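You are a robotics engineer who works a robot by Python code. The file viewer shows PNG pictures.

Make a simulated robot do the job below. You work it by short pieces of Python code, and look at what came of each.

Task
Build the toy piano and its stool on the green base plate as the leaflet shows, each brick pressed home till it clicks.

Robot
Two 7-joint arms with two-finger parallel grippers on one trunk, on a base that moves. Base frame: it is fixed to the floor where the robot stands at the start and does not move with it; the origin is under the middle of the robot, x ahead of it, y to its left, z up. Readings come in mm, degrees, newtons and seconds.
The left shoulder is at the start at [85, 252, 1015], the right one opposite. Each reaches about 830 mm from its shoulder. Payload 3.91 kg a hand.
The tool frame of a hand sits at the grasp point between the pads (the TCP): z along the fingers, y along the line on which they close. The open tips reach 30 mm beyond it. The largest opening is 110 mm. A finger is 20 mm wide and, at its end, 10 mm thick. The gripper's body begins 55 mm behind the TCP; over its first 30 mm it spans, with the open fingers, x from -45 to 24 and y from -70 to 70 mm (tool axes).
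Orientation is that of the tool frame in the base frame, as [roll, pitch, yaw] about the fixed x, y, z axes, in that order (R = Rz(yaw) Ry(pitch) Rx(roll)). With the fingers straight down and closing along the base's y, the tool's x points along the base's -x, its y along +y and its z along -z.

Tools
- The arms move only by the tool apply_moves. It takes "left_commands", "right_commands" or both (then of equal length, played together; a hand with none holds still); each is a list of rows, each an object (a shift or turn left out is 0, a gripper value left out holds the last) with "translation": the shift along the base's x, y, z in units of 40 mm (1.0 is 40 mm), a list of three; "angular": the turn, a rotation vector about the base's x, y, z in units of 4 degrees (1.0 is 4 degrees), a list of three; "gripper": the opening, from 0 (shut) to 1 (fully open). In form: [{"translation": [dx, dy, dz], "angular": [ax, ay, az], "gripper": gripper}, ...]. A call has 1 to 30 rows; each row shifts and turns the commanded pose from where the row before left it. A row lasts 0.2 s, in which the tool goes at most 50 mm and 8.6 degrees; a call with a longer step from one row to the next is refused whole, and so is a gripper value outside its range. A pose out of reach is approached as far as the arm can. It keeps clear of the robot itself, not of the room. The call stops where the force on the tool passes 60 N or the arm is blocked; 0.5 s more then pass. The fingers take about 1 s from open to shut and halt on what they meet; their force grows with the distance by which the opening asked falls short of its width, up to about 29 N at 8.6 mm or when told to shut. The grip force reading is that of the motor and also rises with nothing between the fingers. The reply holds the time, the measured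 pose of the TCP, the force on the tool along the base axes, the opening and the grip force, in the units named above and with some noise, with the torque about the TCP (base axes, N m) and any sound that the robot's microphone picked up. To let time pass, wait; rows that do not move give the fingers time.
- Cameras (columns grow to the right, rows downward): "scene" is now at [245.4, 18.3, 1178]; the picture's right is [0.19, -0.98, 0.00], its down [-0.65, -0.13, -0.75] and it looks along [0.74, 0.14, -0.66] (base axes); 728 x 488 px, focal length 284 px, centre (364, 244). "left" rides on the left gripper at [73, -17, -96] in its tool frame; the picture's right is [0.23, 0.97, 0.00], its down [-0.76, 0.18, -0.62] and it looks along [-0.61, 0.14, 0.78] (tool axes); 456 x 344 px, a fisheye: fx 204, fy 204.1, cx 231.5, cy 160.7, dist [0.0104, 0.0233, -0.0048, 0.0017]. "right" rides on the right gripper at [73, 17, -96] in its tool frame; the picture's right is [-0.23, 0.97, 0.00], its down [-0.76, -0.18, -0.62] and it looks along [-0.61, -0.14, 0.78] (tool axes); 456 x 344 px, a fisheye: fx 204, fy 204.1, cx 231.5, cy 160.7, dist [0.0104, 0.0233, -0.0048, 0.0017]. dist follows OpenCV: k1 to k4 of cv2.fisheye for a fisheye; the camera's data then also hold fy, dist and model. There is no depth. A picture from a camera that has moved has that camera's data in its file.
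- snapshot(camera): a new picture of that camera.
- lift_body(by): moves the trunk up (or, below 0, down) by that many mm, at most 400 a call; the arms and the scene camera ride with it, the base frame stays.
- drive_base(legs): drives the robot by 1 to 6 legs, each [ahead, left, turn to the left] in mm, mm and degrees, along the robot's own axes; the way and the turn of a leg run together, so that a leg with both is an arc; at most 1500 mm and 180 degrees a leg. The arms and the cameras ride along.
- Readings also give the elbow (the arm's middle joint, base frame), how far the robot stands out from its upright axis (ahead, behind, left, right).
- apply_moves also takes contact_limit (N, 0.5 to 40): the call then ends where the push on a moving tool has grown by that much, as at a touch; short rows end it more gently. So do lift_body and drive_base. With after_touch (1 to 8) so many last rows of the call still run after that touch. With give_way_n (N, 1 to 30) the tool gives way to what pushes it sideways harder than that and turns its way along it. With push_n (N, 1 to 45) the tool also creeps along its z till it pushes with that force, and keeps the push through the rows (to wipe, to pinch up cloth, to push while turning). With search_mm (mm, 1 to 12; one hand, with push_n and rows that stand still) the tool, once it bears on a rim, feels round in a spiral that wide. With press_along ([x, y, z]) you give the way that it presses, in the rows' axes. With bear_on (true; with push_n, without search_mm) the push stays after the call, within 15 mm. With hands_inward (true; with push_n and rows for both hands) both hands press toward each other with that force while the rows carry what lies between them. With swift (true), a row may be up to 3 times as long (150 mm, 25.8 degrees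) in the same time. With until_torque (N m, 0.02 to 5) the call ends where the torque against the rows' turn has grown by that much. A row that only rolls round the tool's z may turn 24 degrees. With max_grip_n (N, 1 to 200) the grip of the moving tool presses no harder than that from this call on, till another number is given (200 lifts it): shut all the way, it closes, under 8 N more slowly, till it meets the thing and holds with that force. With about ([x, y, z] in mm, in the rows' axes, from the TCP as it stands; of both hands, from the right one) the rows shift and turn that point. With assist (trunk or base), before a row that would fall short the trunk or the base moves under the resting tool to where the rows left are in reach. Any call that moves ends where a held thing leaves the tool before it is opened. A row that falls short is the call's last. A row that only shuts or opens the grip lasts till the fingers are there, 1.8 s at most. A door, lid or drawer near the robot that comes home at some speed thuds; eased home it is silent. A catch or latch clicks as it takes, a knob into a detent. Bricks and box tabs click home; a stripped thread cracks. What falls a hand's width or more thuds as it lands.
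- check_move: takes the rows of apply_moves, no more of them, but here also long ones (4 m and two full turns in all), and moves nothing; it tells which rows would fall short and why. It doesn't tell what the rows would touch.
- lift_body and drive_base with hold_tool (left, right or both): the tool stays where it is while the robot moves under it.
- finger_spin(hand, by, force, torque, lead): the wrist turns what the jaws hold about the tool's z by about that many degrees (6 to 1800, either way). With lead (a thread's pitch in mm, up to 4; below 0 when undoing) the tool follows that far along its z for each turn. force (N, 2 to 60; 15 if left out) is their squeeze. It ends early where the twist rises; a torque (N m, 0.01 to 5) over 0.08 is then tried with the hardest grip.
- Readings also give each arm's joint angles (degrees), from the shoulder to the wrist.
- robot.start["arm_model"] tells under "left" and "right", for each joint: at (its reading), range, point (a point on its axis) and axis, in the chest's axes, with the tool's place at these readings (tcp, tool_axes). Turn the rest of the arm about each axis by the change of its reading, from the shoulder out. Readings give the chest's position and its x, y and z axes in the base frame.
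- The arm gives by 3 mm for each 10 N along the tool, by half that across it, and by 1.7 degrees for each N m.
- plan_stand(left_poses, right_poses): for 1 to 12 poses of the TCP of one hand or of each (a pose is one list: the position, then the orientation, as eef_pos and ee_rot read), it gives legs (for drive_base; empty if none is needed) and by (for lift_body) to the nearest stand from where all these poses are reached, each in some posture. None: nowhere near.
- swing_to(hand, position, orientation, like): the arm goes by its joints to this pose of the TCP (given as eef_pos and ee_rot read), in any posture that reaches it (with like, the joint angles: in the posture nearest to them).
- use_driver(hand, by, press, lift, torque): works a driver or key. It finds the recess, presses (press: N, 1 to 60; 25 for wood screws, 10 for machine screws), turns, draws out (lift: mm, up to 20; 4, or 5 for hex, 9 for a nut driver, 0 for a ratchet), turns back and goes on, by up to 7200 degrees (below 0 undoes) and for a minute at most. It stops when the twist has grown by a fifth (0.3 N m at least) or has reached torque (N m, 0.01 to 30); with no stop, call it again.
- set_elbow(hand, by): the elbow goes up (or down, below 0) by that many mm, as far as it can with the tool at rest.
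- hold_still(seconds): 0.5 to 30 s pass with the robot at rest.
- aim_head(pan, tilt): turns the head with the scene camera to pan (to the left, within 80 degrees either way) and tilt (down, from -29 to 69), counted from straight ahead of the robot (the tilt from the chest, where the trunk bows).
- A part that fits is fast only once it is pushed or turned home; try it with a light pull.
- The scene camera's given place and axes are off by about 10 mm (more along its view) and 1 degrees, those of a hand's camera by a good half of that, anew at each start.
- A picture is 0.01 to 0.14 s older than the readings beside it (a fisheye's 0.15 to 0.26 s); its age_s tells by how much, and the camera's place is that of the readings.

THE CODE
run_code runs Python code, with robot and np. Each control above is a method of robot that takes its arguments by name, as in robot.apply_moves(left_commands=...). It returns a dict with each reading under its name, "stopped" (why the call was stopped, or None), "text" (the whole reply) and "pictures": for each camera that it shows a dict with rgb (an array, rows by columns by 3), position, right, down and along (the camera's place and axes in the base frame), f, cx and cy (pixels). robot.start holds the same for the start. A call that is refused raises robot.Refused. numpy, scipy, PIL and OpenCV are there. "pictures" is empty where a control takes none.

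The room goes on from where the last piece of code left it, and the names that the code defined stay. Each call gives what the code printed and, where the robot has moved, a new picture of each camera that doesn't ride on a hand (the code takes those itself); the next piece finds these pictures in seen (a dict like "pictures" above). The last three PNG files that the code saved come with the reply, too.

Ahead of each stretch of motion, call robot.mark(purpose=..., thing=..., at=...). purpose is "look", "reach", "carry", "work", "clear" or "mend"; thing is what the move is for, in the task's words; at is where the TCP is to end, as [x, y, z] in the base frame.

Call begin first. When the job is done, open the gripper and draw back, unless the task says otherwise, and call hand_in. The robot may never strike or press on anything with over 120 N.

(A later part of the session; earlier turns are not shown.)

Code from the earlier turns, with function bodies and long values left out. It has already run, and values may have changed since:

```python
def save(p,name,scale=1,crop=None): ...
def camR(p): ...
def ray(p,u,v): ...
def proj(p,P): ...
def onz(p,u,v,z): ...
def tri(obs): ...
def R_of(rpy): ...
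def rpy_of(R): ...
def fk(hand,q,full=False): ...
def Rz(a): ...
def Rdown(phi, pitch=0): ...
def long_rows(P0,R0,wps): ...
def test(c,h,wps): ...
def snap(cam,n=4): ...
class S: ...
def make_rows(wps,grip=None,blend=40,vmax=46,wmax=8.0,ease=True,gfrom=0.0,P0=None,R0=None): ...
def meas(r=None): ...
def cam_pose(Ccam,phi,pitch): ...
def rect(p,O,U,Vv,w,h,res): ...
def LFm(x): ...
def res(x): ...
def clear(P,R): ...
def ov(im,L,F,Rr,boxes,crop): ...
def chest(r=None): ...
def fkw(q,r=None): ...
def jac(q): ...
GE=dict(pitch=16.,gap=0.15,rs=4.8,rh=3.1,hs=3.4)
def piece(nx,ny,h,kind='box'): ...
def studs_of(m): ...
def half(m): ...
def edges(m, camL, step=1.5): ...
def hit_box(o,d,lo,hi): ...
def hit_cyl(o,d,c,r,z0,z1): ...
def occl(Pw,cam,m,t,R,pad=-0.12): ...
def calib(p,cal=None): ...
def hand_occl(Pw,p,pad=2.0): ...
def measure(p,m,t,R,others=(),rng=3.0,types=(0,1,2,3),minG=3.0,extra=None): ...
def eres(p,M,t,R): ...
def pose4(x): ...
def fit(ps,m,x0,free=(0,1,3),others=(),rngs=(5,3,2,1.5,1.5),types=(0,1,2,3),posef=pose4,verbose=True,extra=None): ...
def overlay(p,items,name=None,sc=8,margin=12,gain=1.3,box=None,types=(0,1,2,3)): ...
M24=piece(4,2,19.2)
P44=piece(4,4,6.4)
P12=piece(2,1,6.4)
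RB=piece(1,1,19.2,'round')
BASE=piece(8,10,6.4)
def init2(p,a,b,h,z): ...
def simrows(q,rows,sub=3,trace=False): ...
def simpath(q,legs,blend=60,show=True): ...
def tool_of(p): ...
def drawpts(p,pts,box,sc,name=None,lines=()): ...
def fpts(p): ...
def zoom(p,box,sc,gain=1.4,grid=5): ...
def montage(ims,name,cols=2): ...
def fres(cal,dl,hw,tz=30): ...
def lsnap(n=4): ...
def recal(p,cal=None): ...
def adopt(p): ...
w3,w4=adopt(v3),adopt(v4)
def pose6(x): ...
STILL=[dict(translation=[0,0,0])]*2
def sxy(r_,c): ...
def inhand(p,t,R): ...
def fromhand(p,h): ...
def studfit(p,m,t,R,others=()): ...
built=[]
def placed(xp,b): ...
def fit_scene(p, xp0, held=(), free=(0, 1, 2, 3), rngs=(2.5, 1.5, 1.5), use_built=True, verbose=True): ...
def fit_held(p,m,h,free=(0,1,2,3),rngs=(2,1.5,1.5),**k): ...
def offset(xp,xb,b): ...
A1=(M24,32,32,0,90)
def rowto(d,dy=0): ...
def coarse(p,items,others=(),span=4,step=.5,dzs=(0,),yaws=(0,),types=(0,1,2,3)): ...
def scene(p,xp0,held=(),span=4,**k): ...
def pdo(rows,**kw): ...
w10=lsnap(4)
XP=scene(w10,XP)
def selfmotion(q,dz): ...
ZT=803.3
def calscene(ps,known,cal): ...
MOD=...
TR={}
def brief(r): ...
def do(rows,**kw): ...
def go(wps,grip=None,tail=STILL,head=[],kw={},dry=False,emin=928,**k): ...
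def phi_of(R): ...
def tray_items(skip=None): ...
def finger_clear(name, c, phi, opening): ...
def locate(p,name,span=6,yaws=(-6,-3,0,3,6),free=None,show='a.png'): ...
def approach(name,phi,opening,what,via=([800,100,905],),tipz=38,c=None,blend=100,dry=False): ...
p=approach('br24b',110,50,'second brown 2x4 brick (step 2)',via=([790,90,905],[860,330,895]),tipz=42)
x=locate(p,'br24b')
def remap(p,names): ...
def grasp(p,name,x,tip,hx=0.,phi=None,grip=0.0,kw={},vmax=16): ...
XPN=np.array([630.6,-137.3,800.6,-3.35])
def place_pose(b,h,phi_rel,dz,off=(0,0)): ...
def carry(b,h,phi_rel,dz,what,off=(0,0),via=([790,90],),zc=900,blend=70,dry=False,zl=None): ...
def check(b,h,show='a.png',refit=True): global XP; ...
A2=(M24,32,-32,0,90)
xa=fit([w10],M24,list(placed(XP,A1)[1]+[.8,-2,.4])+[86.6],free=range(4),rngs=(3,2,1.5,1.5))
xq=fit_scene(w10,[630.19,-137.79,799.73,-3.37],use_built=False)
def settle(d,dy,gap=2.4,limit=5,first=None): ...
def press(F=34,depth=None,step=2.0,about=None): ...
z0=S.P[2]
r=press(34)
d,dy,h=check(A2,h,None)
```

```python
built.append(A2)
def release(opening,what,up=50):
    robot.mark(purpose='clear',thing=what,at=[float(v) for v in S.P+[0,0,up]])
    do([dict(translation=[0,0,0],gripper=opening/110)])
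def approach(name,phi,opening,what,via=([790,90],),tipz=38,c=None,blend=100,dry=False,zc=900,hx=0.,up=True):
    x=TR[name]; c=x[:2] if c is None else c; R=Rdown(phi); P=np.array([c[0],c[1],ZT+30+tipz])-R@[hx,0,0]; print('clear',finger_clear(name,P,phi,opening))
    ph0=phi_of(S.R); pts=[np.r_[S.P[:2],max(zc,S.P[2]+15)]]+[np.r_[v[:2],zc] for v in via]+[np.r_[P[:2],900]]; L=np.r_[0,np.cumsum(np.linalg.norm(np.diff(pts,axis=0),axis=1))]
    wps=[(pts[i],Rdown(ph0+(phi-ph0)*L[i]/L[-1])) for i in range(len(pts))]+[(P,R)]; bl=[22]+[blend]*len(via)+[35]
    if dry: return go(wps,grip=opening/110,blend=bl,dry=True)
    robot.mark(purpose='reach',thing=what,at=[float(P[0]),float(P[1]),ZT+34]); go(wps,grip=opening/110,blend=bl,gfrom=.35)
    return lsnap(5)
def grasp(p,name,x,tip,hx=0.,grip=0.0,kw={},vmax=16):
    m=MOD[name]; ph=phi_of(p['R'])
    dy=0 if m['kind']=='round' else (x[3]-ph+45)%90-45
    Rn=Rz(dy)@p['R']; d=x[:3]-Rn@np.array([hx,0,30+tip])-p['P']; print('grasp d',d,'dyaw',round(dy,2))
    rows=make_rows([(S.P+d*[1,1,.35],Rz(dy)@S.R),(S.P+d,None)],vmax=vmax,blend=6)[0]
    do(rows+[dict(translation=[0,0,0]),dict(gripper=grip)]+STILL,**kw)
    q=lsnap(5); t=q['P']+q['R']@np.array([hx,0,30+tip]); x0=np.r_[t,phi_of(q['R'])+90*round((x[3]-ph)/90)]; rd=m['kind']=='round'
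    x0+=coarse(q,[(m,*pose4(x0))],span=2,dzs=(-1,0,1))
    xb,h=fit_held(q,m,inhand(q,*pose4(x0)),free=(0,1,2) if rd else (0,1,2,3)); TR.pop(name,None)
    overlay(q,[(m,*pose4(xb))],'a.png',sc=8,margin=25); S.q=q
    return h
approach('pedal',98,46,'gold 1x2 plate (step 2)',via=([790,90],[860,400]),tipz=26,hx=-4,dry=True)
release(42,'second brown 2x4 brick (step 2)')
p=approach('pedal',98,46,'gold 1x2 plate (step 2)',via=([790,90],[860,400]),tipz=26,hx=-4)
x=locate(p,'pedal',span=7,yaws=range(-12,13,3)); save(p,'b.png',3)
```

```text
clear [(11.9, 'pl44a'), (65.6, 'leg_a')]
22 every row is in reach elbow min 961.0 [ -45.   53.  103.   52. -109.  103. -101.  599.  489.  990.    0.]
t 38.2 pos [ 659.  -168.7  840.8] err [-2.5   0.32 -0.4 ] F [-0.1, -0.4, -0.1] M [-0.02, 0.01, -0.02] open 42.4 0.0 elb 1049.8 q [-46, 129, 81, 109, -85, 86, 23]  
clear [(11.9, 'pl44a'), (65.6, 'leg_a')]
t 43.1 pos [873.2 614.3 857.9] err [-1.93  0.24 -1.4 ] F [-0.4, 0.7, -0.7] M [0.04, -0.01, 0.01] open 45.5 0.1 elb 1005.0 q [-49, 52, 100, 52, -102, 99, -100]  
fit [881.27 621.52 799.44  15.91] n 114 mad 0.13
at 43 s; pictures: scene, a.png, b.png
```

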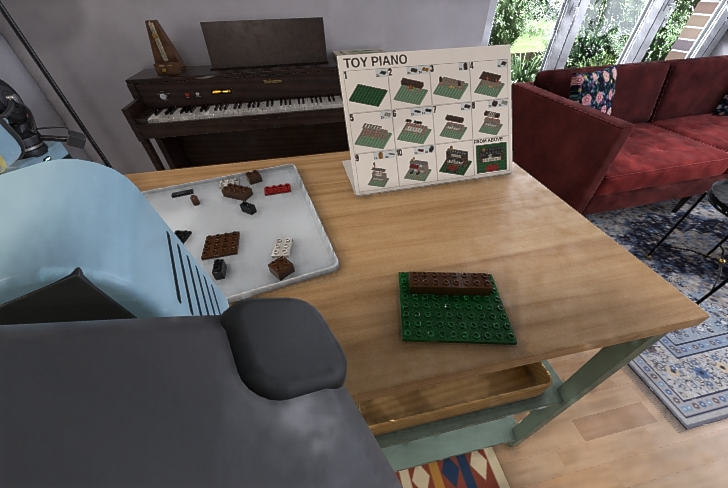

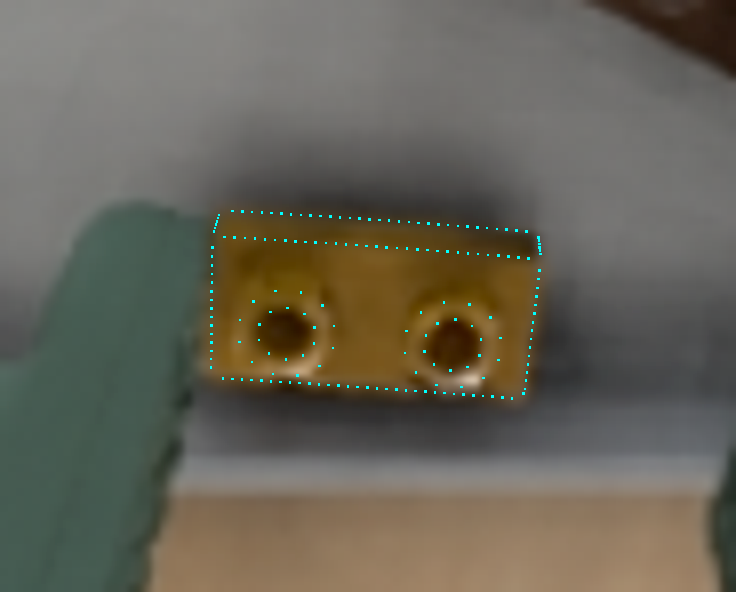

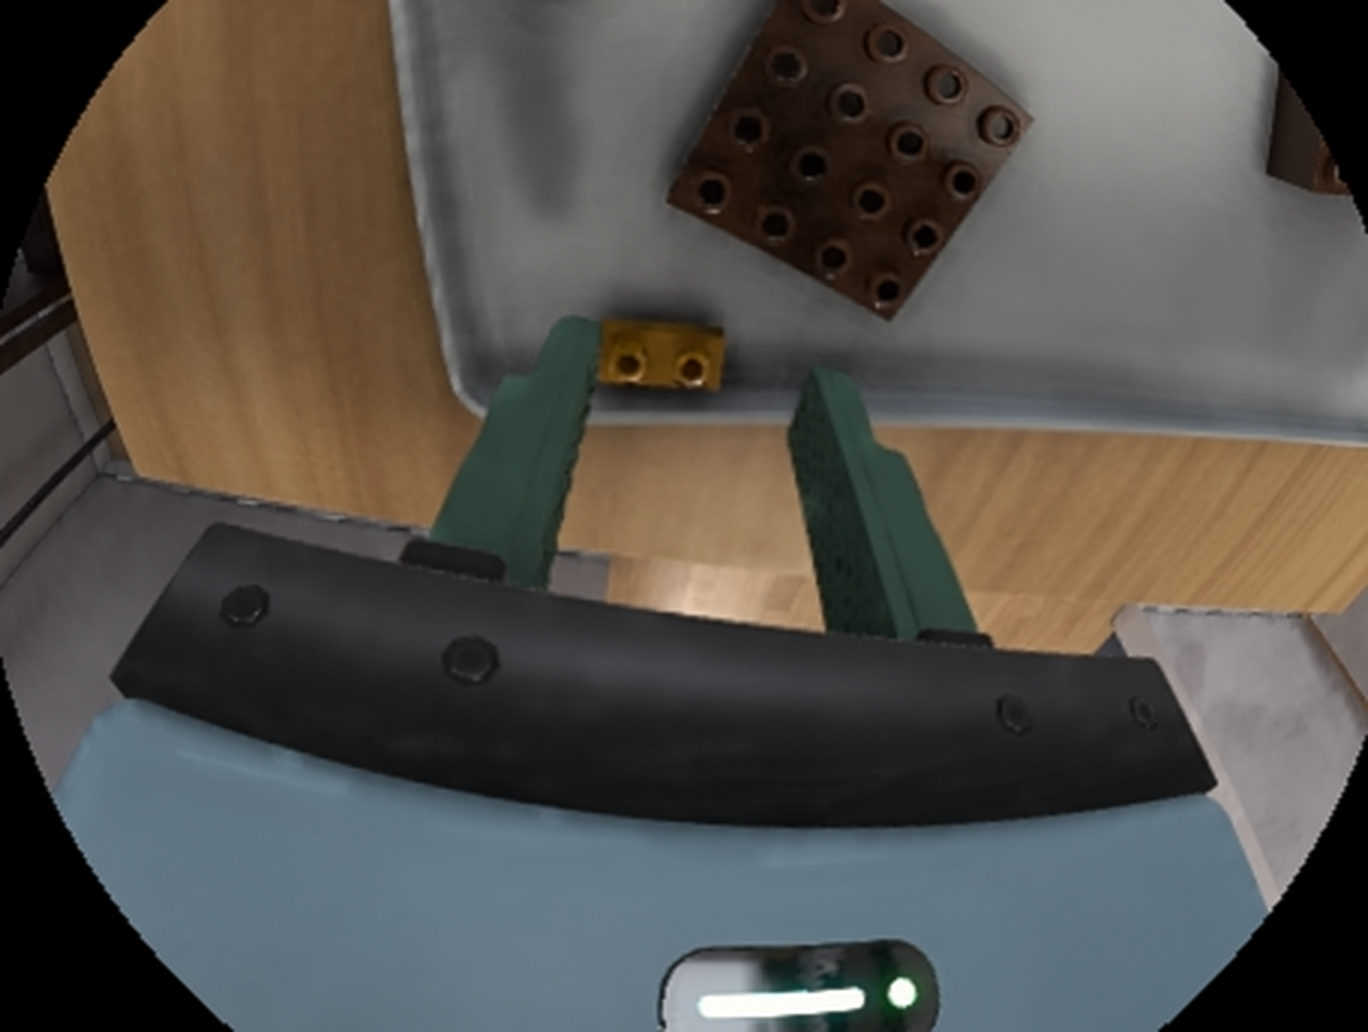

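```python
x44=locate(p,'pl44a',span=7,show=None); zf=x44[2]
TR['pl44a']=np.r_[x44[:2],ZT,x44[3]]
def refit_z(p,name,x,z):
    m=MOD[name]; d=x[:3]-p['position']; x0=np.r_[p['position']+d*(z-p['position'][2])/d[2],x[3]]
    return fit([p],m,x0,free=(0,1) if m['kind']=='round' else (0,1,3),others=tray_items(name),rngs=(2,1.5,1.5))
x=refit_z(p,'pedal',x,zf); print('tool',p['P'],'tips above floor',p['P'][2]-30-zf)
for z in (815,820,825):
    print(z,[((onz(p,u/3,v/3,z)-x[:3])@Rz(x[3]))[:2].round(1).tolist() for u,v in[(600,414),(700,414),(780,414),(900,416)]])
print('floor edge',[((onz(p,u/3,v/3,zf)-x[:3])@Rz(x[3]))[:2].round(1).tolist() for u,v in[(750,385),(1000,388)]])
overlay(p,[(P12,*pose4(x)),(P44,*pose4(x44))],'a.png',sc=7,margin=22)
```

```text
fit [859.07 553.11 802.45  83.38] n 503 mad 0.11
fit [881.83 620.08 802.45  15.43] n 113 mad 0.135
tool [874.1  612.68 857.53] tips above floor 25.084101322352353
815 [[14.3, 14.5], [-11.7, 12.2], [-32.5, 10.1], [-65.4, 7.0]]
820 [[13.7, 11.2], [-11.3, 9.0], [-31.4, 7.0], [-63.1, 4.0]]
825 [[13.1, 8.0], [-11.0, 5.9], [-30.2, 4.0], [-60.7, 1.1]]
floor edge [[-25.4, 9.2], [-100.7, 0.6]]
at 43 s; pictures: a.png
```

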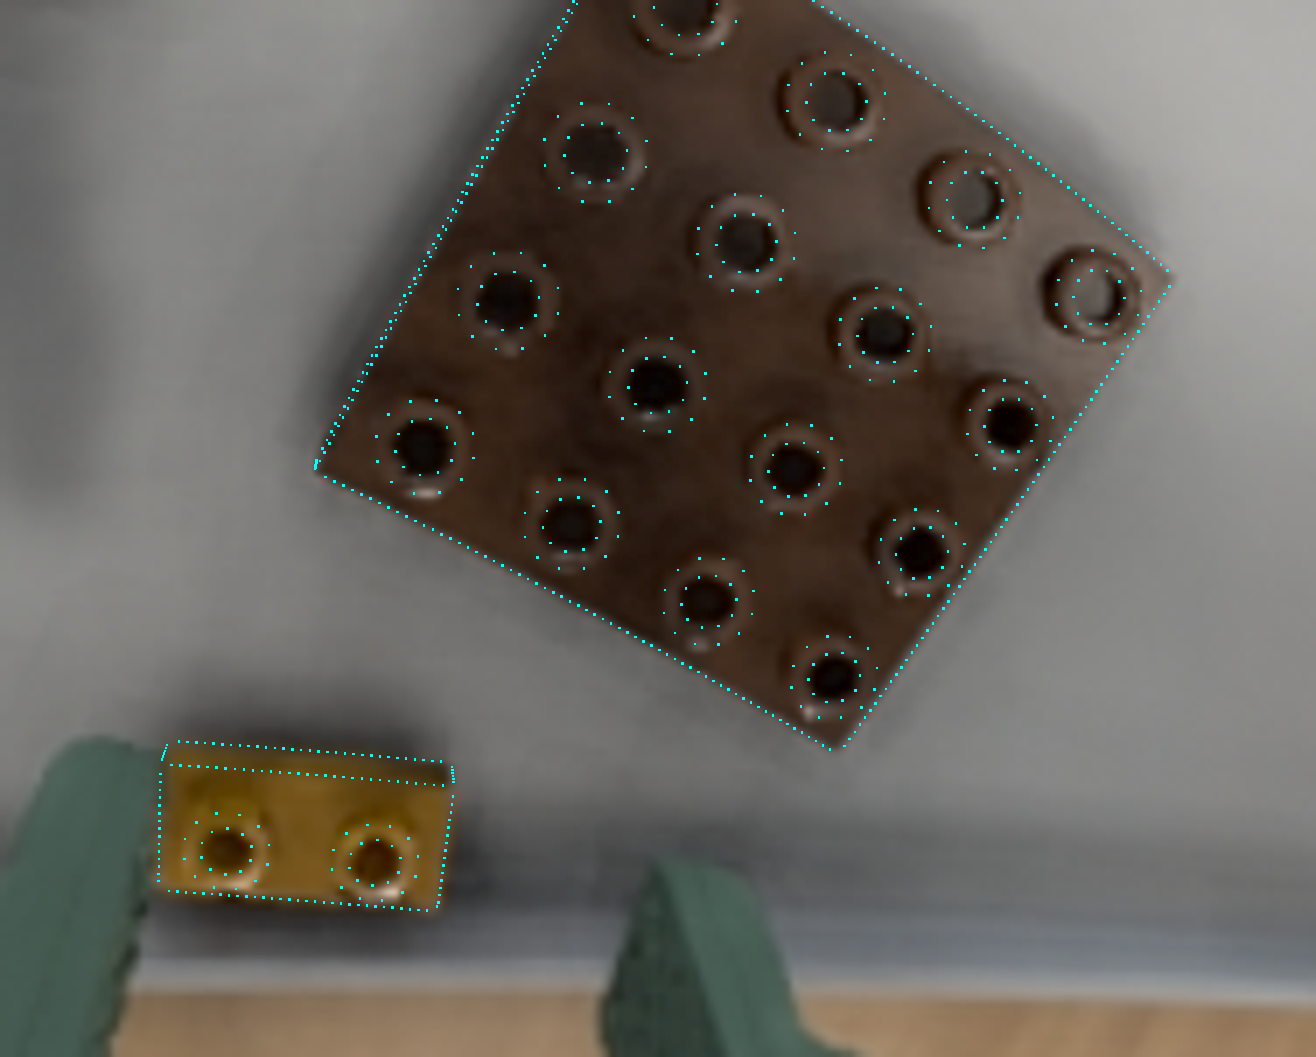

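```python
def grasp(p,name,x,tip,hx=0.,grip=0.0,kw={},vmax=16,limit=None,fixz=False):
    m=MOD[name]; ph=phi_of(p['R'])
    dy=0 if m['kind']=='round' else (x[3]-ph+45)%90-45
    Rn=Rz(dy)@p['R']; d=x[:3]-Rn@np.array([hx,0,30+tip])-p['P']; print('grasp d',d,'dyaw',round(dy,2))
    rows=make_rows([(S.P+d*[1,1,.3],Rz(dy)@S.R),(S.P+d,None)],vmax=vmax,blend=4)[0]
    if limit:
        r=do(rows+STILL,contact_limit=limit)
        if r['stopped']: raise RuntimeError('touched')
        do([dict(gripper=grip)]+STILL,**kw)
    else: do(rows+[dict(translation=[0,0,0]),dict(gripper=grip)]+STILL,**kw)
    q=lsnap(6); t=q['P']+q['R']@np.array([hx,0,30+tip]); x0=np.r_[t,phi_of(q['R'])+90*round((x[3]-ph)/90)]; rd=m['kind']=='round'
    x0+=coarse(q,[(m,*pose4(x0))],span=2,dzs=(0,) if fixz else (-1,0,1))
    xb,h=fit_held(q,m,inhand(q,*pose4(x0)),free=[k for k in range(4) if not((k==3 and rd) or (k==2 and fixz))]); TR.pop(name,None)
    overlay(q,[(m,*pose4(xb))],'a.png',sc=8,margin=25); S.q=q
    return h
h=grasp(p,'pedal',x,tip=2.6,hx=-5,limit=6,vmax=10)
q=S.q; x44=locate(q,'pl44a',span=5,show=None); print('tips above floor',q['P'][2]-30-x44[2])
```

```text
grasp d [  8.95   2.66 -22.47] dyaw 7.68
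t 44.8 pos [883.1 616.8 836.5] err [-0.99  0.08 -0.33] F [0.0, 0.5, -0.3] M [0.01, 0.0, 0.0] open 45.5 0.0 elb 997.2 q [-47, 55, 97, 47, -103, 97, -94]  
t 45.8 pos [883.2 616.8 836.6] err [-0.89  0.08 -0.23] F [-0.5, 0.6, -0.7] M [-0.01, 0.02, -0.01] open 30.9 29.2 elb 997.2 q [-47, 55, 97, 47, -103, 97, -94]  
held [881.21 621.35 802.86  16.04] in hand [-5.86  0.17 32.23] yaw -89.61
fit [858.12 553.72 803.51  83.31] n 513 mad 0.065
tips above floor 1.601646091615521
at 46 s; pictures: scene, a.png
```

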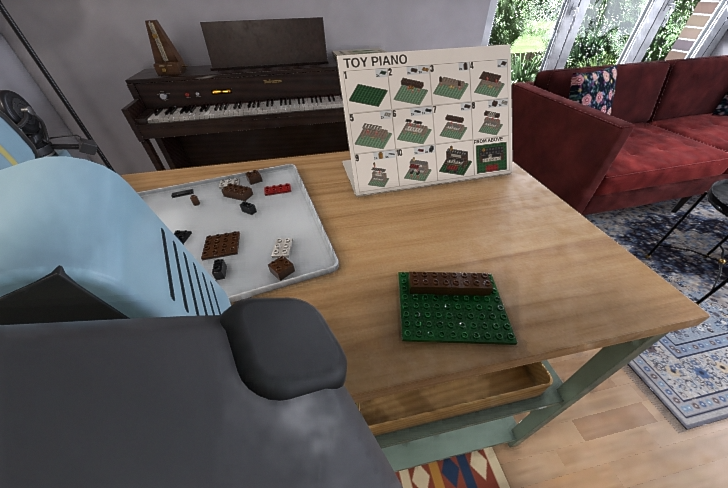

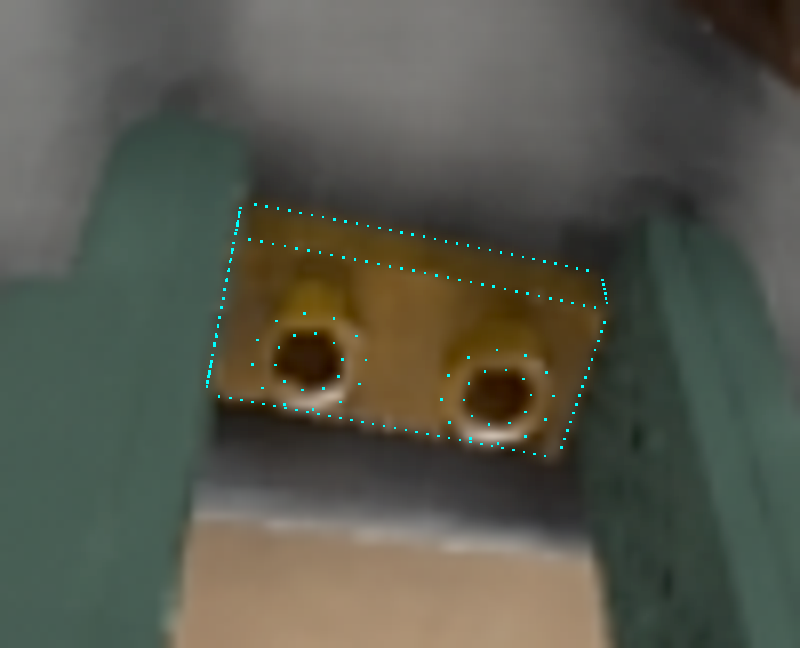

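```python
def held_fixz(q,m,h,z):
    c=q['R'].T@(q['position']-q['P']); t=c+(h[0]-c)*(z-c[2])/(h[0][2]-c[2])
    return fit_held(q,m,(t,h[1]),free=(0,1) if m['kind']=='round' else (0,1,3))[1]
h=held_fixz(q,P12,h,31.7)
def check(b,h,show='a.png',fixz=False,box=(150,10,320,195)):
    global XP
    p=lsnap(6); m=b[0]; S.q=p
    xb,h2=fit_held(p,m,h,free=[k for k in range(4) if not((k==3 and m['kind']=='round') or (k==2 and fixz))])
    XP=scene(p,XP,[(m,*pose4(xb))]); d,dy=offset(XP,xb,b)
    if show:
        its=[(m,*pose4(xb))]+[placed(XP,k) for k in [(BASE,0,0,-6.4,0)]+built]; overlay(p,its,show,sc=7,box=box)
    return d,dy,h2
XPN=np.array([631.3,-136.0,800.4,-3.35])
PED=(P12,8,0,0,90)
carry(PED,h,0,9,'gold 1x2 plate (step 2)',off=(-3,0),via=([860,400],[780,90]))
d,dy,h=check(PED,h,fixz=True)
```

```text
held [881.38 621.06 803.4   15.98] in hand [-5.54  0.08 31.7 ] yaw -89.68
t 50.7 pos [ 628.6 -135.2  847.5] err [-2.16  0.85 -0.  ] F [-0.4, -0.4, -0.7] M [0.03, 0.0, 0.02] open 30.9 29.2 elb 1046.4 q [-47, 126, 84, 119, -86, 88, -60]  
held [ 633.42 -136.51  814.3   -93.63] in hand [-5.59  0.   31.7 ] yaw 89.85
plate [ 629.69 -136.09  799.8    -3.38] n 1469 mad 0.077
to go [ 4.26 -0.05 -8.1 ] yaw 0.25
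at 51 s; pictures: scene, a.png
```

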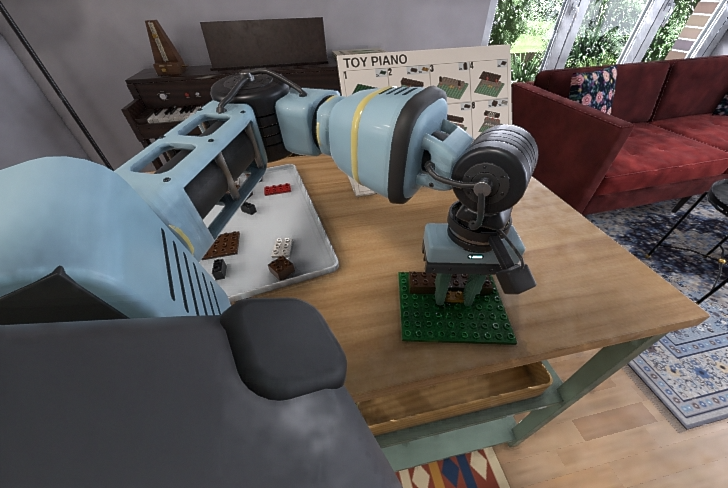

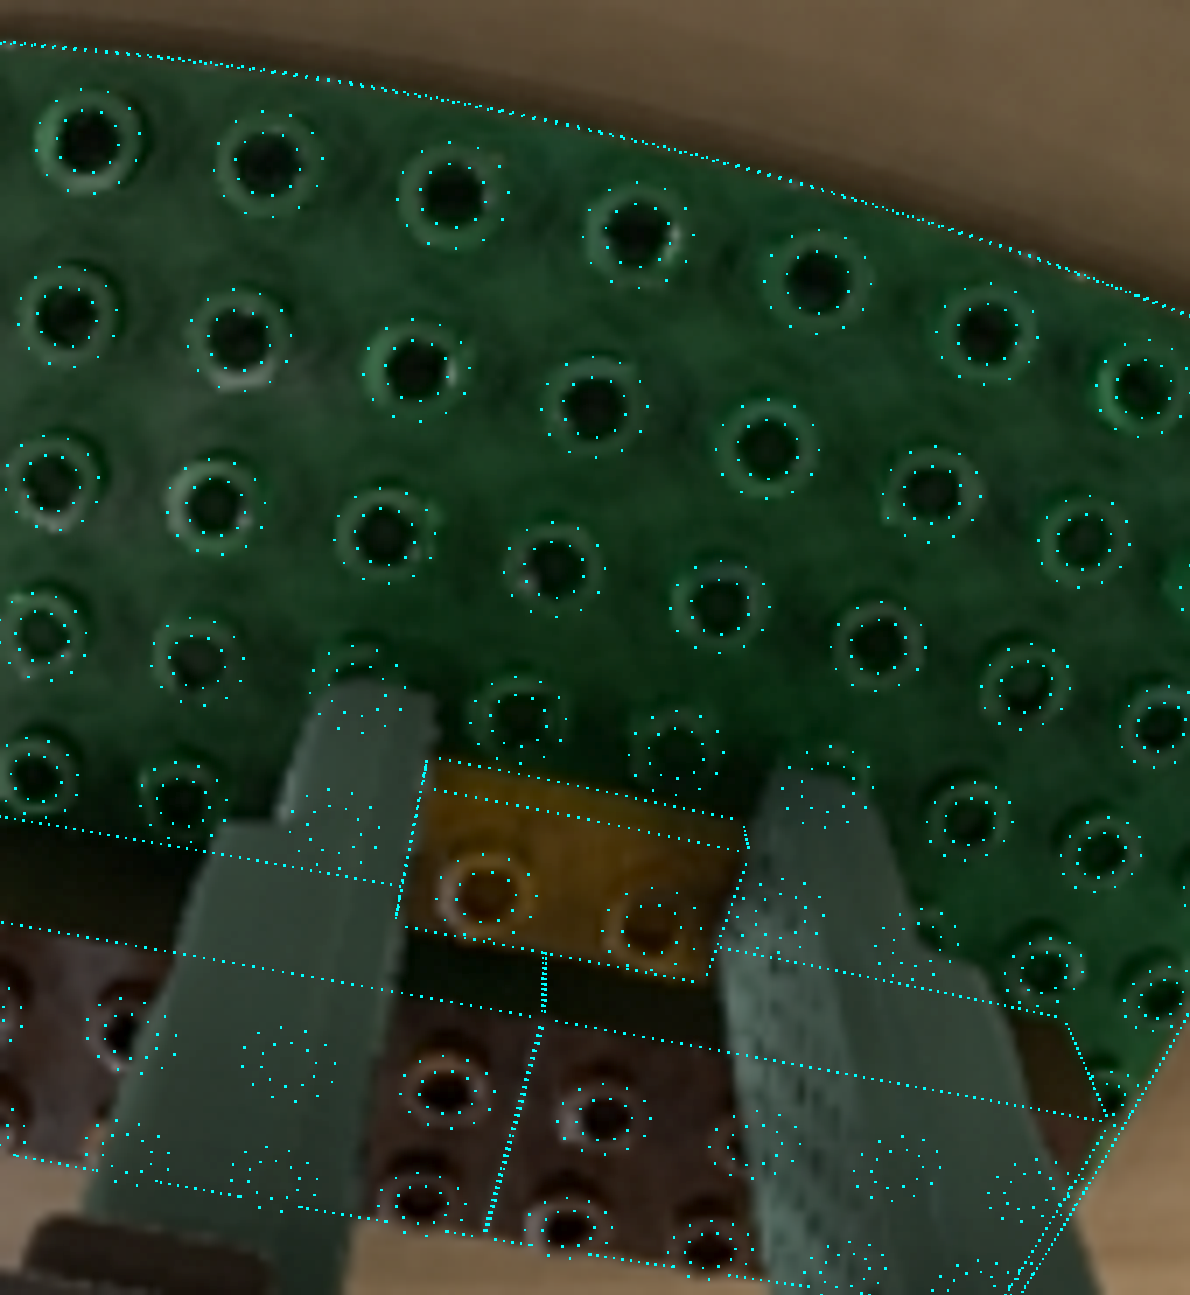

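```python
settle(d,dy,gap=1.2,limit=5,first=1.5)
d,dy,h=check(PED,h,fixz=True,show=None)
```

```text
t 52.4 pos [ 633.8 -136.7  840.8] err [-1.22 -0.6   0.2 ] F [-0.1, -0.1, 3.2] M [0.03, 0.0, 0.04] open 30.9 29.0 elb 1044.9 q [-47, 125, 83, 118, -86, 87, -61]  
held [ 639.35 -137.76  809.58  -92.98] in hand [-5.37 -0.05 31.7 ] yaw -89.47
plate [ 631.04 -137.21  800.53   -3.48] n 1526 mad 0.08
to go [-0.32  0.07 -2.65] yaw -0.5
at 52 s; pictures: scene
```

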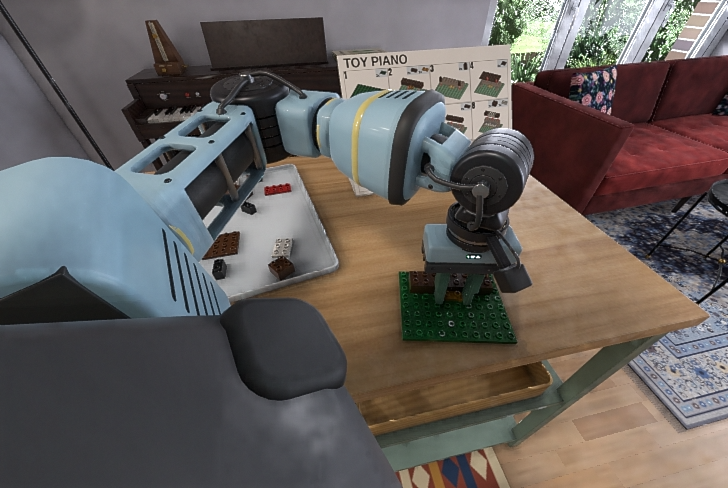

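```python
robot.mark(purpose='work',thing='press the gold 1x2 plate home',at=[float(v) for v in S.P+[0,0,8]])
def g(o): return dict(gripper=o/110)
do([rowto([0,0,1.2]),g(38),rowto([0,0,6]),rowto([0,0,7]),rowto([0,0,0]),g(8)]+STILL)
def look_piece(b,gap,span=2,show='a.png',box=(150,10,320,195),free=None,p=None):
    global XP
    p=p or lsnap(6); S.q=p; m,t,R=placed(XP,b); XP=scene(p,XP,[(m,t+[0,0,gap],R)]); m,t,R=placed(XP,b); its=[placed(XP,k) for k in [(BASE,0,0,-6.4,0)]+built if k is not b]
    xb=fit([p],m,np.r_[t+[0,0,gap],XP[3]+b[4]],free=free or ((0,1,2) if m['kind']=='round' else range(4)),others=its,rngs=(2,1.5,1.5),verbose=False); d,dy=offset(XP,xb,b)
    xz=fit([p],m,np.r_[t+[0,0,gap],XP[3]+b[4]],free=(2,),others=its,rngs=(2,1.5,1.5),verbose=False); print('gap if centred',round(xz[2]-t[2],2))
    print('tips over plate top',round(p['P'][2]-30-XP[2]-6.4,2),'tool in plate',((p['P']-XP[:3])@Rz(XP[3]))[:2])
    if show: overlay(p,[(m,*pose4(xz))]+its,show,sc=7,box=box)
    return d
d=look_piece(PED,2.7)
```

```text
t 54.9 pos [ 633.2 -136.1  854. ] err [-1.82  0.   -0.8 ] F [0.5, -0.6, 0.3] M [0.02, 0.0, -0.02] open 8.0 0.1 elb 1052.1 q [-46, 125, 83, 118, -84, 88, -61]  
plate [ 631.13 -136.95  799.67   -3.53] n 1601 mad 0.075
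to go [ 0.82 -0.06 -5.65] yaw -0.2
gap if centred 3.88
tips over plate top 17.05 tool in plate [2.82 0.75]
at 55 s; pictures: scene, a.png
```

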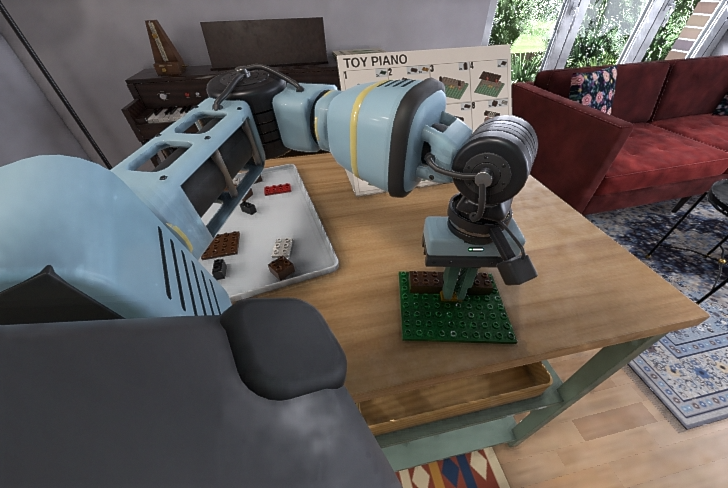

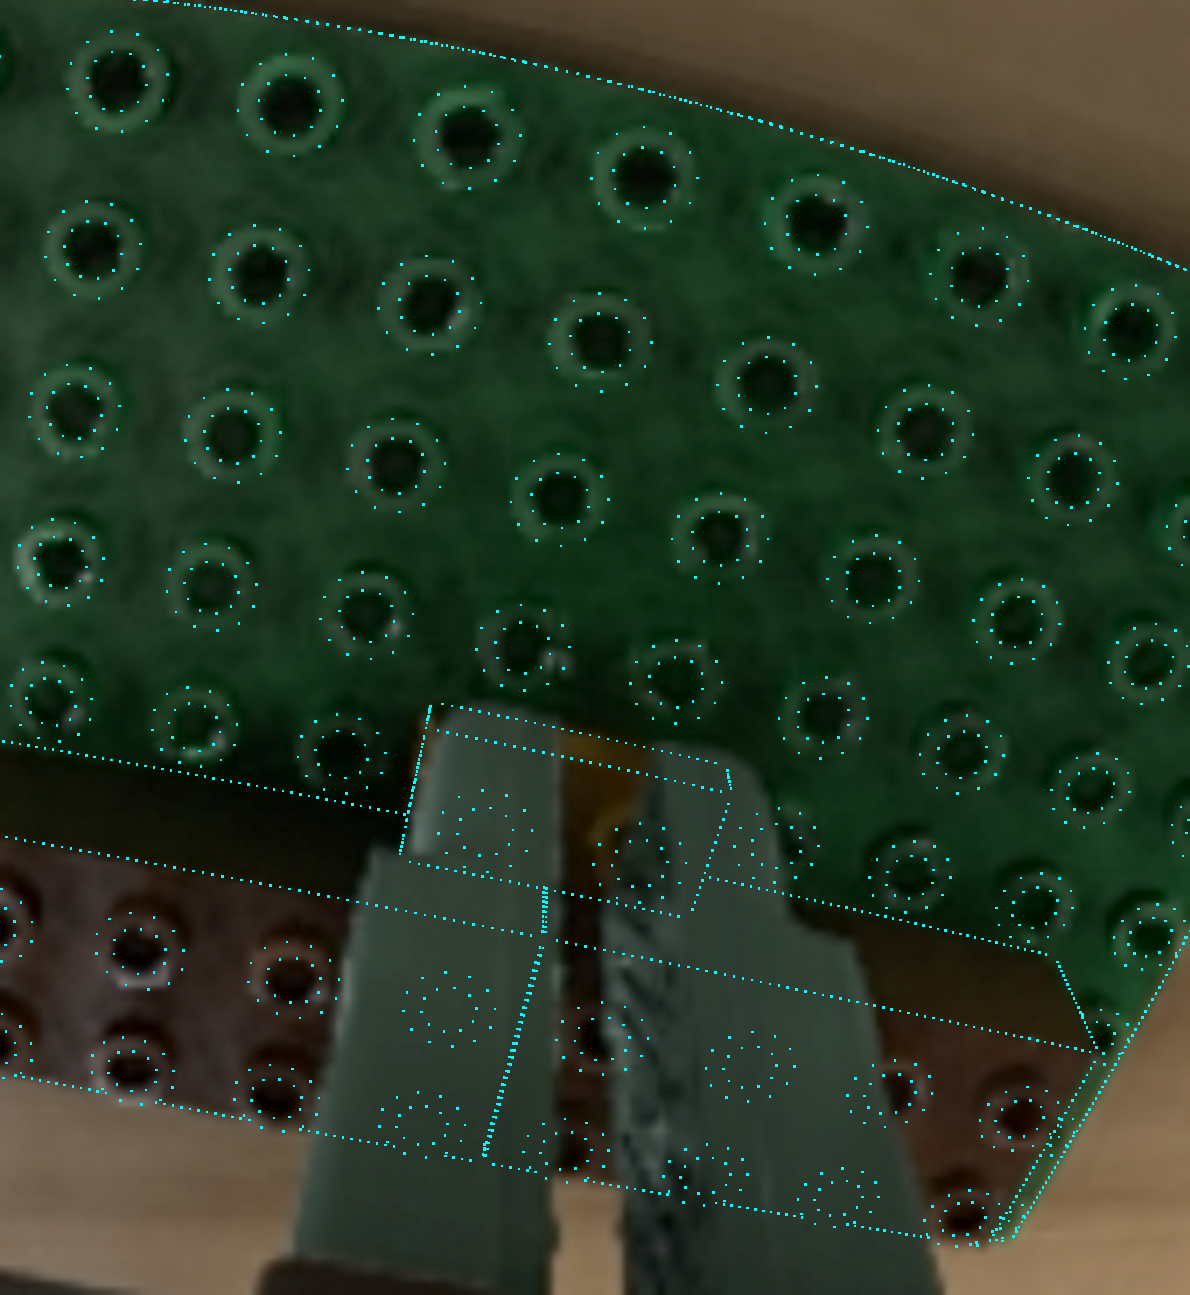

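```python
r=press(16,depth=19,step=1.8)
p=lsnap(4); XP=scene(p,XP,[placed(XP,PED)]); print('tips over plate top',round(p['P'][2]-30-XP[2]-6.4,2))
```

```text
t 57.4 pos [ 634.2 -136.8  847.7] err [-0.82 -0.7   0.  ] F [0.2, 1.1, 3.5] M [0.02, -0.04, -0.01] open 7.9 0.1 elb 1048.7 q [-46, 126, 82, 118, -85, 87, -61] HEARD click STOP stopped in row 10 (left hand): the force on the tool changed by as much as was asked; the 
plate [ 631.65 -136.07  798.97   -3.55] n 1556 mad 0.081
tips over plate top 10.17
at 57 s; pictures: scene
```

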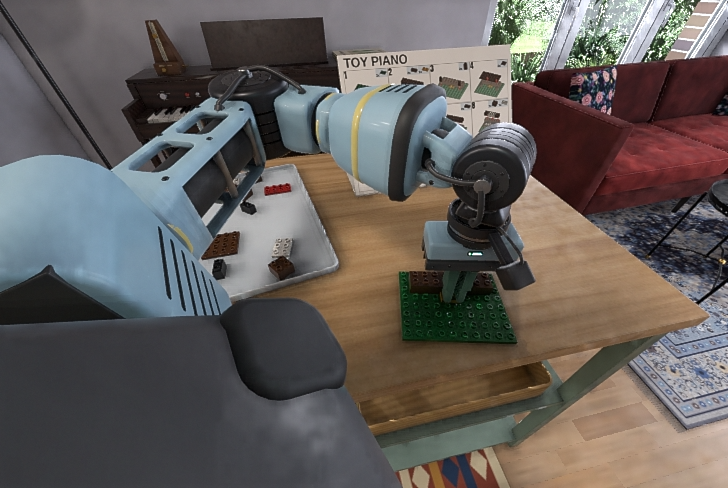

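```python
built.append(PED)
ZC=804.6 # tray floor in commanded z
def floor_z(p,skip=None,verbose=True):
    zs=[]
    for n,x in list(TR.items()):
        m=MOD[n]
        if n==skip or m['nx']*m['ny']<4: continue
        c=np.r_[x[:2],ZT+m['h']]; px=proj(p,c)
        if hand_occl(c[None],p)[0] or np.linalg.norm(c-p['position'])>260: continue
        x0=x.copy(); ot=tray_items(n); x0+=coarse(p,[(m,*pose4(x0))],ot,span=6,yaws=(-4,-2,0,2,4),dzs=(-2,0,2))
        x0=fit([p],m,x0,free=range(4),others=ot,rngs=(2,1.5,1.5,1.5),verbose=False); M=measure(p,m,*pose4(x0),others=ot,rng=1.5); mad=np.median(np.abs(eres(p,M,*pose4(x0))/M['w']))
        if verbose: print('  ',n,x0,len(M['w']),round(mad,2))
        if len(M['w'])>150 and mad<.45 and abs(x0[2]-ZT)<4: zs.append((x0[2],len(M['w'])/mad**2/1e3)); TR[n]=np.r_[x0[:2],ZT,x0[3]]
    zc=ZC-(p['cmd'][0][2]-p['P'][2]); zs.append((zc,3.0)); zs=np.array(zs); z=np.average(zs[:,0],weights=zs[:,1])
    print('floor',round(z,2),'from cmd',round(zc,2)); return z
def find(p,name,span=7,yaws=range(-9,10,3)):
    zf=floor_z(p,None if MOD[name]['nx']*MOD[name]['ny']>=4 else name); m=MOD[name]; x=TR[name].copy(); x[2]=zf; ot=tray_items(name); rd=m['kind']=='round'
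    x+=coarse(p,[(m,*pose4(x))],ot,span=span,yaws=(0,) if rd else yaws)
    x=fit([p],m,x,free=(0,1) if rd else (0,1,3),others=ot,rngs=(2,1.5,1.5,1.5))
    overlay(p,[(m,*pose4(x))],'a.png',sc=8,margin=25); save(p,'b.png',2); return x
robot.mark(purpose='clear',thing='gold 1x2 plate (step 2)',at=[635,-136,900])
p=approach('leg_b',62,36,'first brown round brick (step 3)',via=([790,90],),tipz=34)
x=find(p,'leg_b')
```

```text
clear [(31.0, 'tile3'), (32.3, 'br24d')]
t 61.3 pos [930.8 392.4 864.4] err [-1.72  1.   -2.9 ] F [-0.3, 1.0, 0.0] M [0.0, 0.02, -0.02] open 35.9 0.1 elb 997.1 q [-46, 61, 94, 81, -97, 102, -99]  
   lid [764.08 371.69 803.32 175.69] 409 0.38
   br24d [962.61 298.97 801.15  69.  ] 190 0.14
   wpl_b [1014.68  337.39  802.74  102.01] 270 0.15
   br22b [1033.47  277.77  801.23   33.48] 157 0.11
floor 801.79 from cmd 800.91
fit [930.25 387.9  801.79   0.  ] n 85 mad 0.262
at 61 s; pictures: scene, a.png, b.png
```

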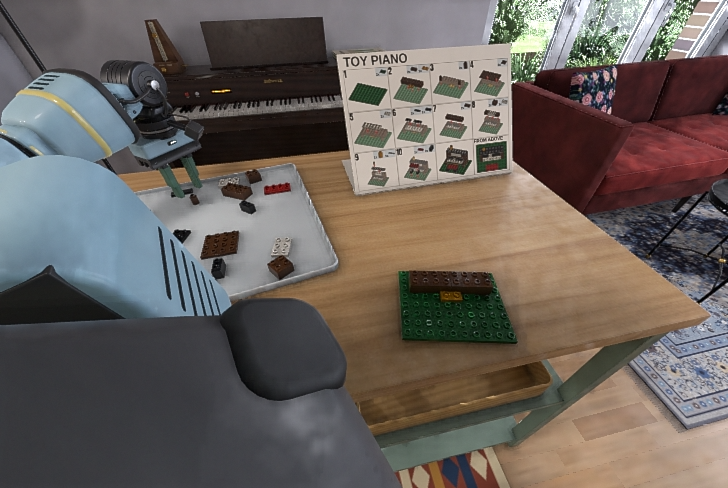

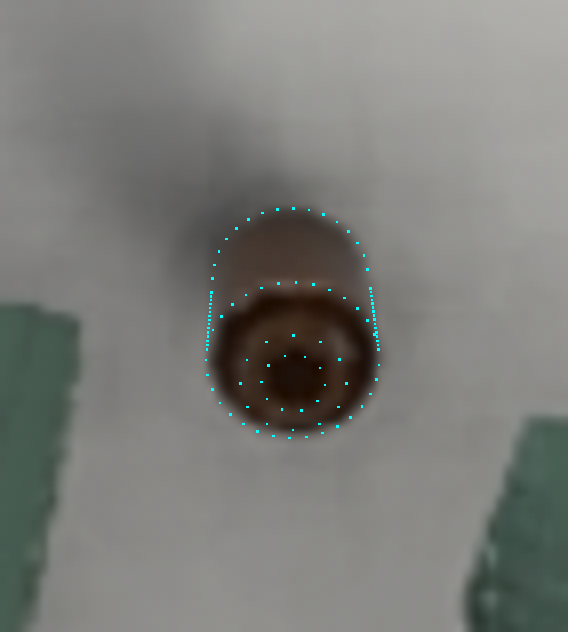

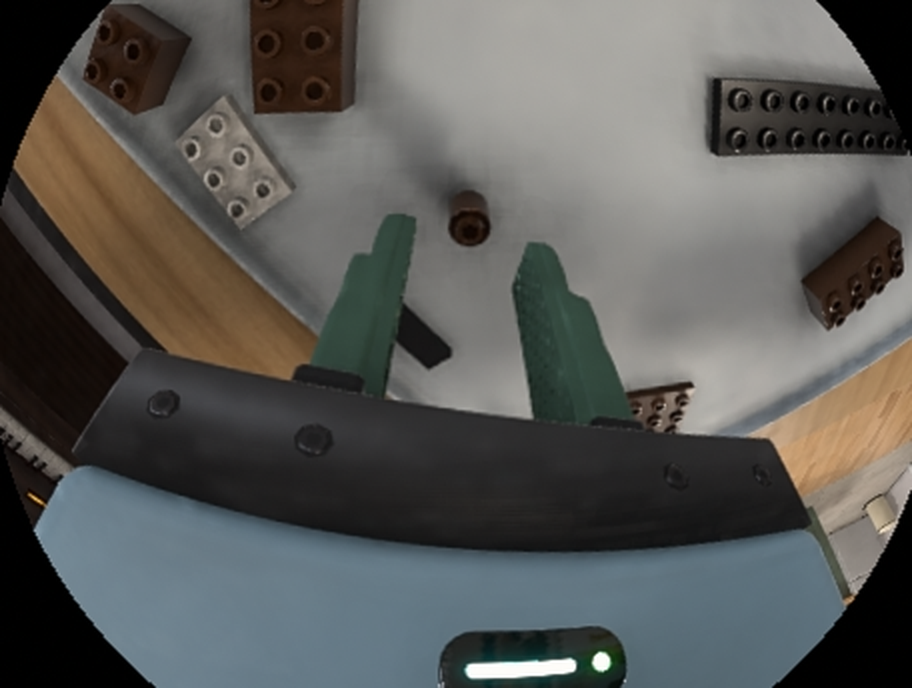

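```python
def half(m):
    if m['kind']=='round': return m.get('r',7.85),m.get('r',7.85)
    return m['nx']*GE['pitch']/2-GE['gap'],m['ny']*GE['pitch']/2-GE['gap']
for rr in (7.85,7.7,7.55,7.4,7.25):
    RB['r']=rr; print(rr,end=' '); xx=fit([p],RB,x,free=(0,1),rngs=(1.5,1.5))
RB['r']=7.55; x=fit([p],RB,x,free=(0,1),rngs=(1.5,1.5))
h=grasp(p,'leg_b',x,tip=8.5,fixz=True)
q=S.q; zf=floor_z(q); print('tips above floor',q['P'][2]-30-zf)
h=held_fixz(q,RB,h,q['P'][2]-zf)
overlay(q,[(RB,*fromhand(q,h))],'a.png',sc=14,margin=18)
```

```text
7.85 fit [930.25 387.9  801.79   0.  ] n 85 mad 0.262
7.7 fit [930.13 387.84 801.79   0.  ] n 86 mad 0.17
7.55 fit [930.1  387.89 801.79   0.  ] n 85 mad 0.15
7.4 fit [930.05 387.99 801.79   0.  ] n 87 mad 0.187
7.25 fit [930.02 388.01 801.79   0.  ] n 86 mad 0.266
fit [930.1  387.89 801.79   0.  ] n 85 mad 0.15
grasp d [ -2.11  -2.89 -23.32] dyaw 0
t 63.2 pos [930.3 387.8 843.3] err [-0.11 -0.7  -0.68] F [-1.2, 0.1, 0.7] M [0.01, -0.03, 0.0] open 14.6 28.9 elb 991.1 q [-45, 60, 90, 82, -96, 98, -98]  
held [929.19 388.77 802.66 -28.39] in hand [-0.91  0.24 38.5 ] yaw 90.0
   lid [765.58 371.49 806.19 175.58] 299 0.37
   br24d [961.74 299.81 802.29  68.91] 208 0.18
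   wpl_b [1013.88  338.23  803.39  102.06] 261 0.15
floor 803.15 from cmd 801.78
tips above floor 8.01124266548834
held [929.14 388.47 803.15 -28.39] in hand [-0.63  0.14 38.01] yaw 90.0
at 63 s; pictures: scene, a.png
```

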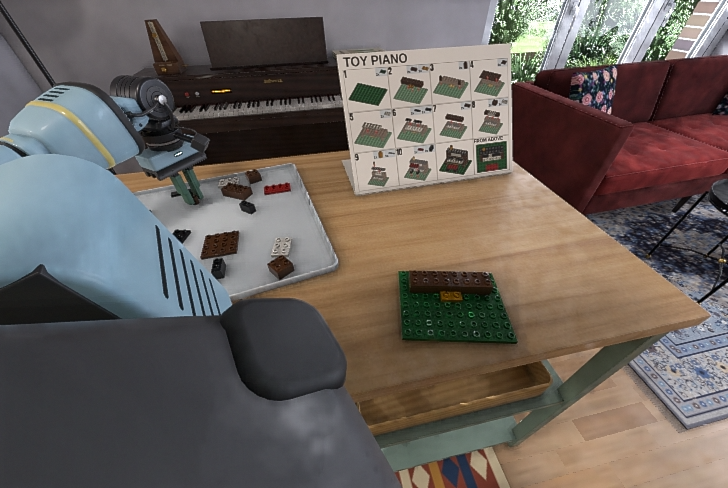

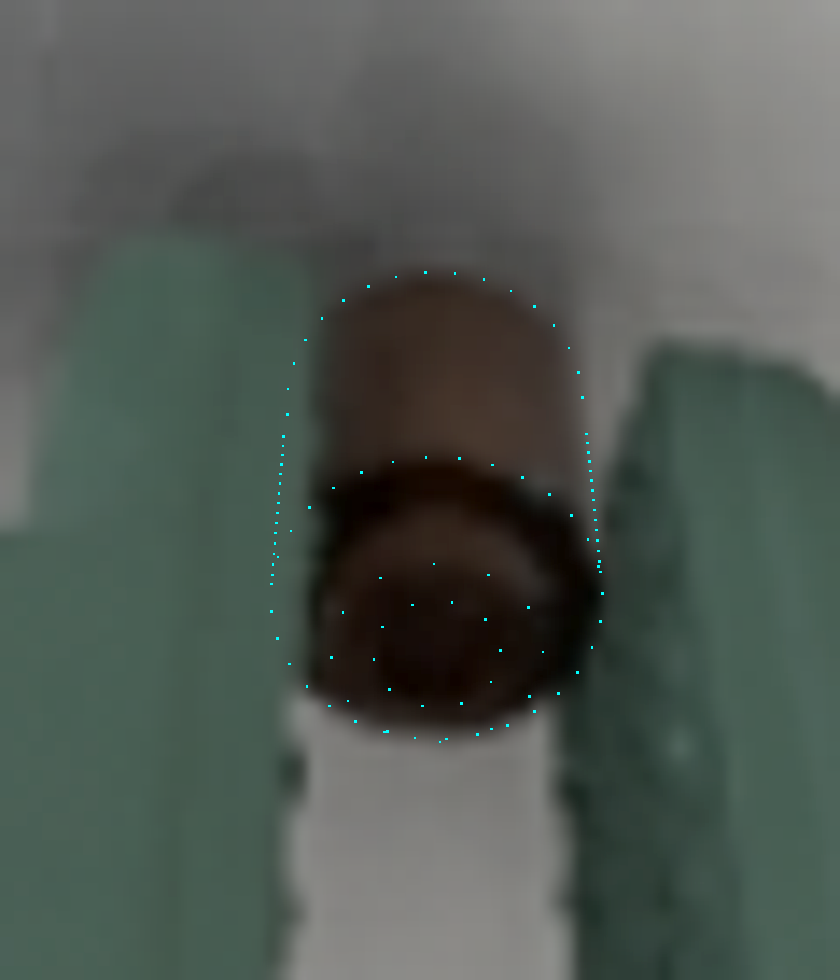

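```python
def check(b,h,show='a.png',fixz=False,keep=False,box=(150,10,320,195)):
    global XP
    p=lsnap(6); m=b[0]; S.q=p
    xb,h2=fit_held(p,m,h,free=[k for k in range(4) if not((k==3 and m['kind']=='round') or (k==2 and (fixz or keep)))])
    if keep: t,R=fromhand(p,h); xb=np.r_[t,rpy_of(R)[2]]; h2=h
    XP=scene(p,XP,[(m,*pose4(xb))]); d,dy=offset(XP,xb,b)
    if show:
        its=[(m,*pose4(xb))]+[placed(XP,k) for k in [(BASE,0,0,-6.4,0)]+built]; overlay(p,its,show,sc=6,box=box)
    return d,dy,h2
h=(np.array([-0.6,0.05,38.0]),h[1])
XPN=np.array([632.3,-136.2,800.8,-3.4])
L1=(RB,-8,56,0,0)
carry(L1,h,0,9,'first brown round brick (step 3)',via=([790,90],))
d,dy,h=check(L1,h,keep=True)
```

```text
t 66.9 pos [626.6 -79.5 852.3] err [-0.43  0.34 -1.9 ] F [-0.2, -0.3, -0.4] M [-0.03, -0.02, 0.01] open 14.6 29.4 elb 1040.1 q [-48, 117, 86, 129, -85, 90, -59]  
held [627.87 -79.69 814.66 -93.48] in hand [-0.84  0.44 38.  ] yaw 90.0
plate [ 632.03 -136.97  800.15   -3.49] n 1668 mad 0.094
to go [-0.14 -0.52 -8.11] yaw 0
at 67 s; pictures: scene, a.png
```

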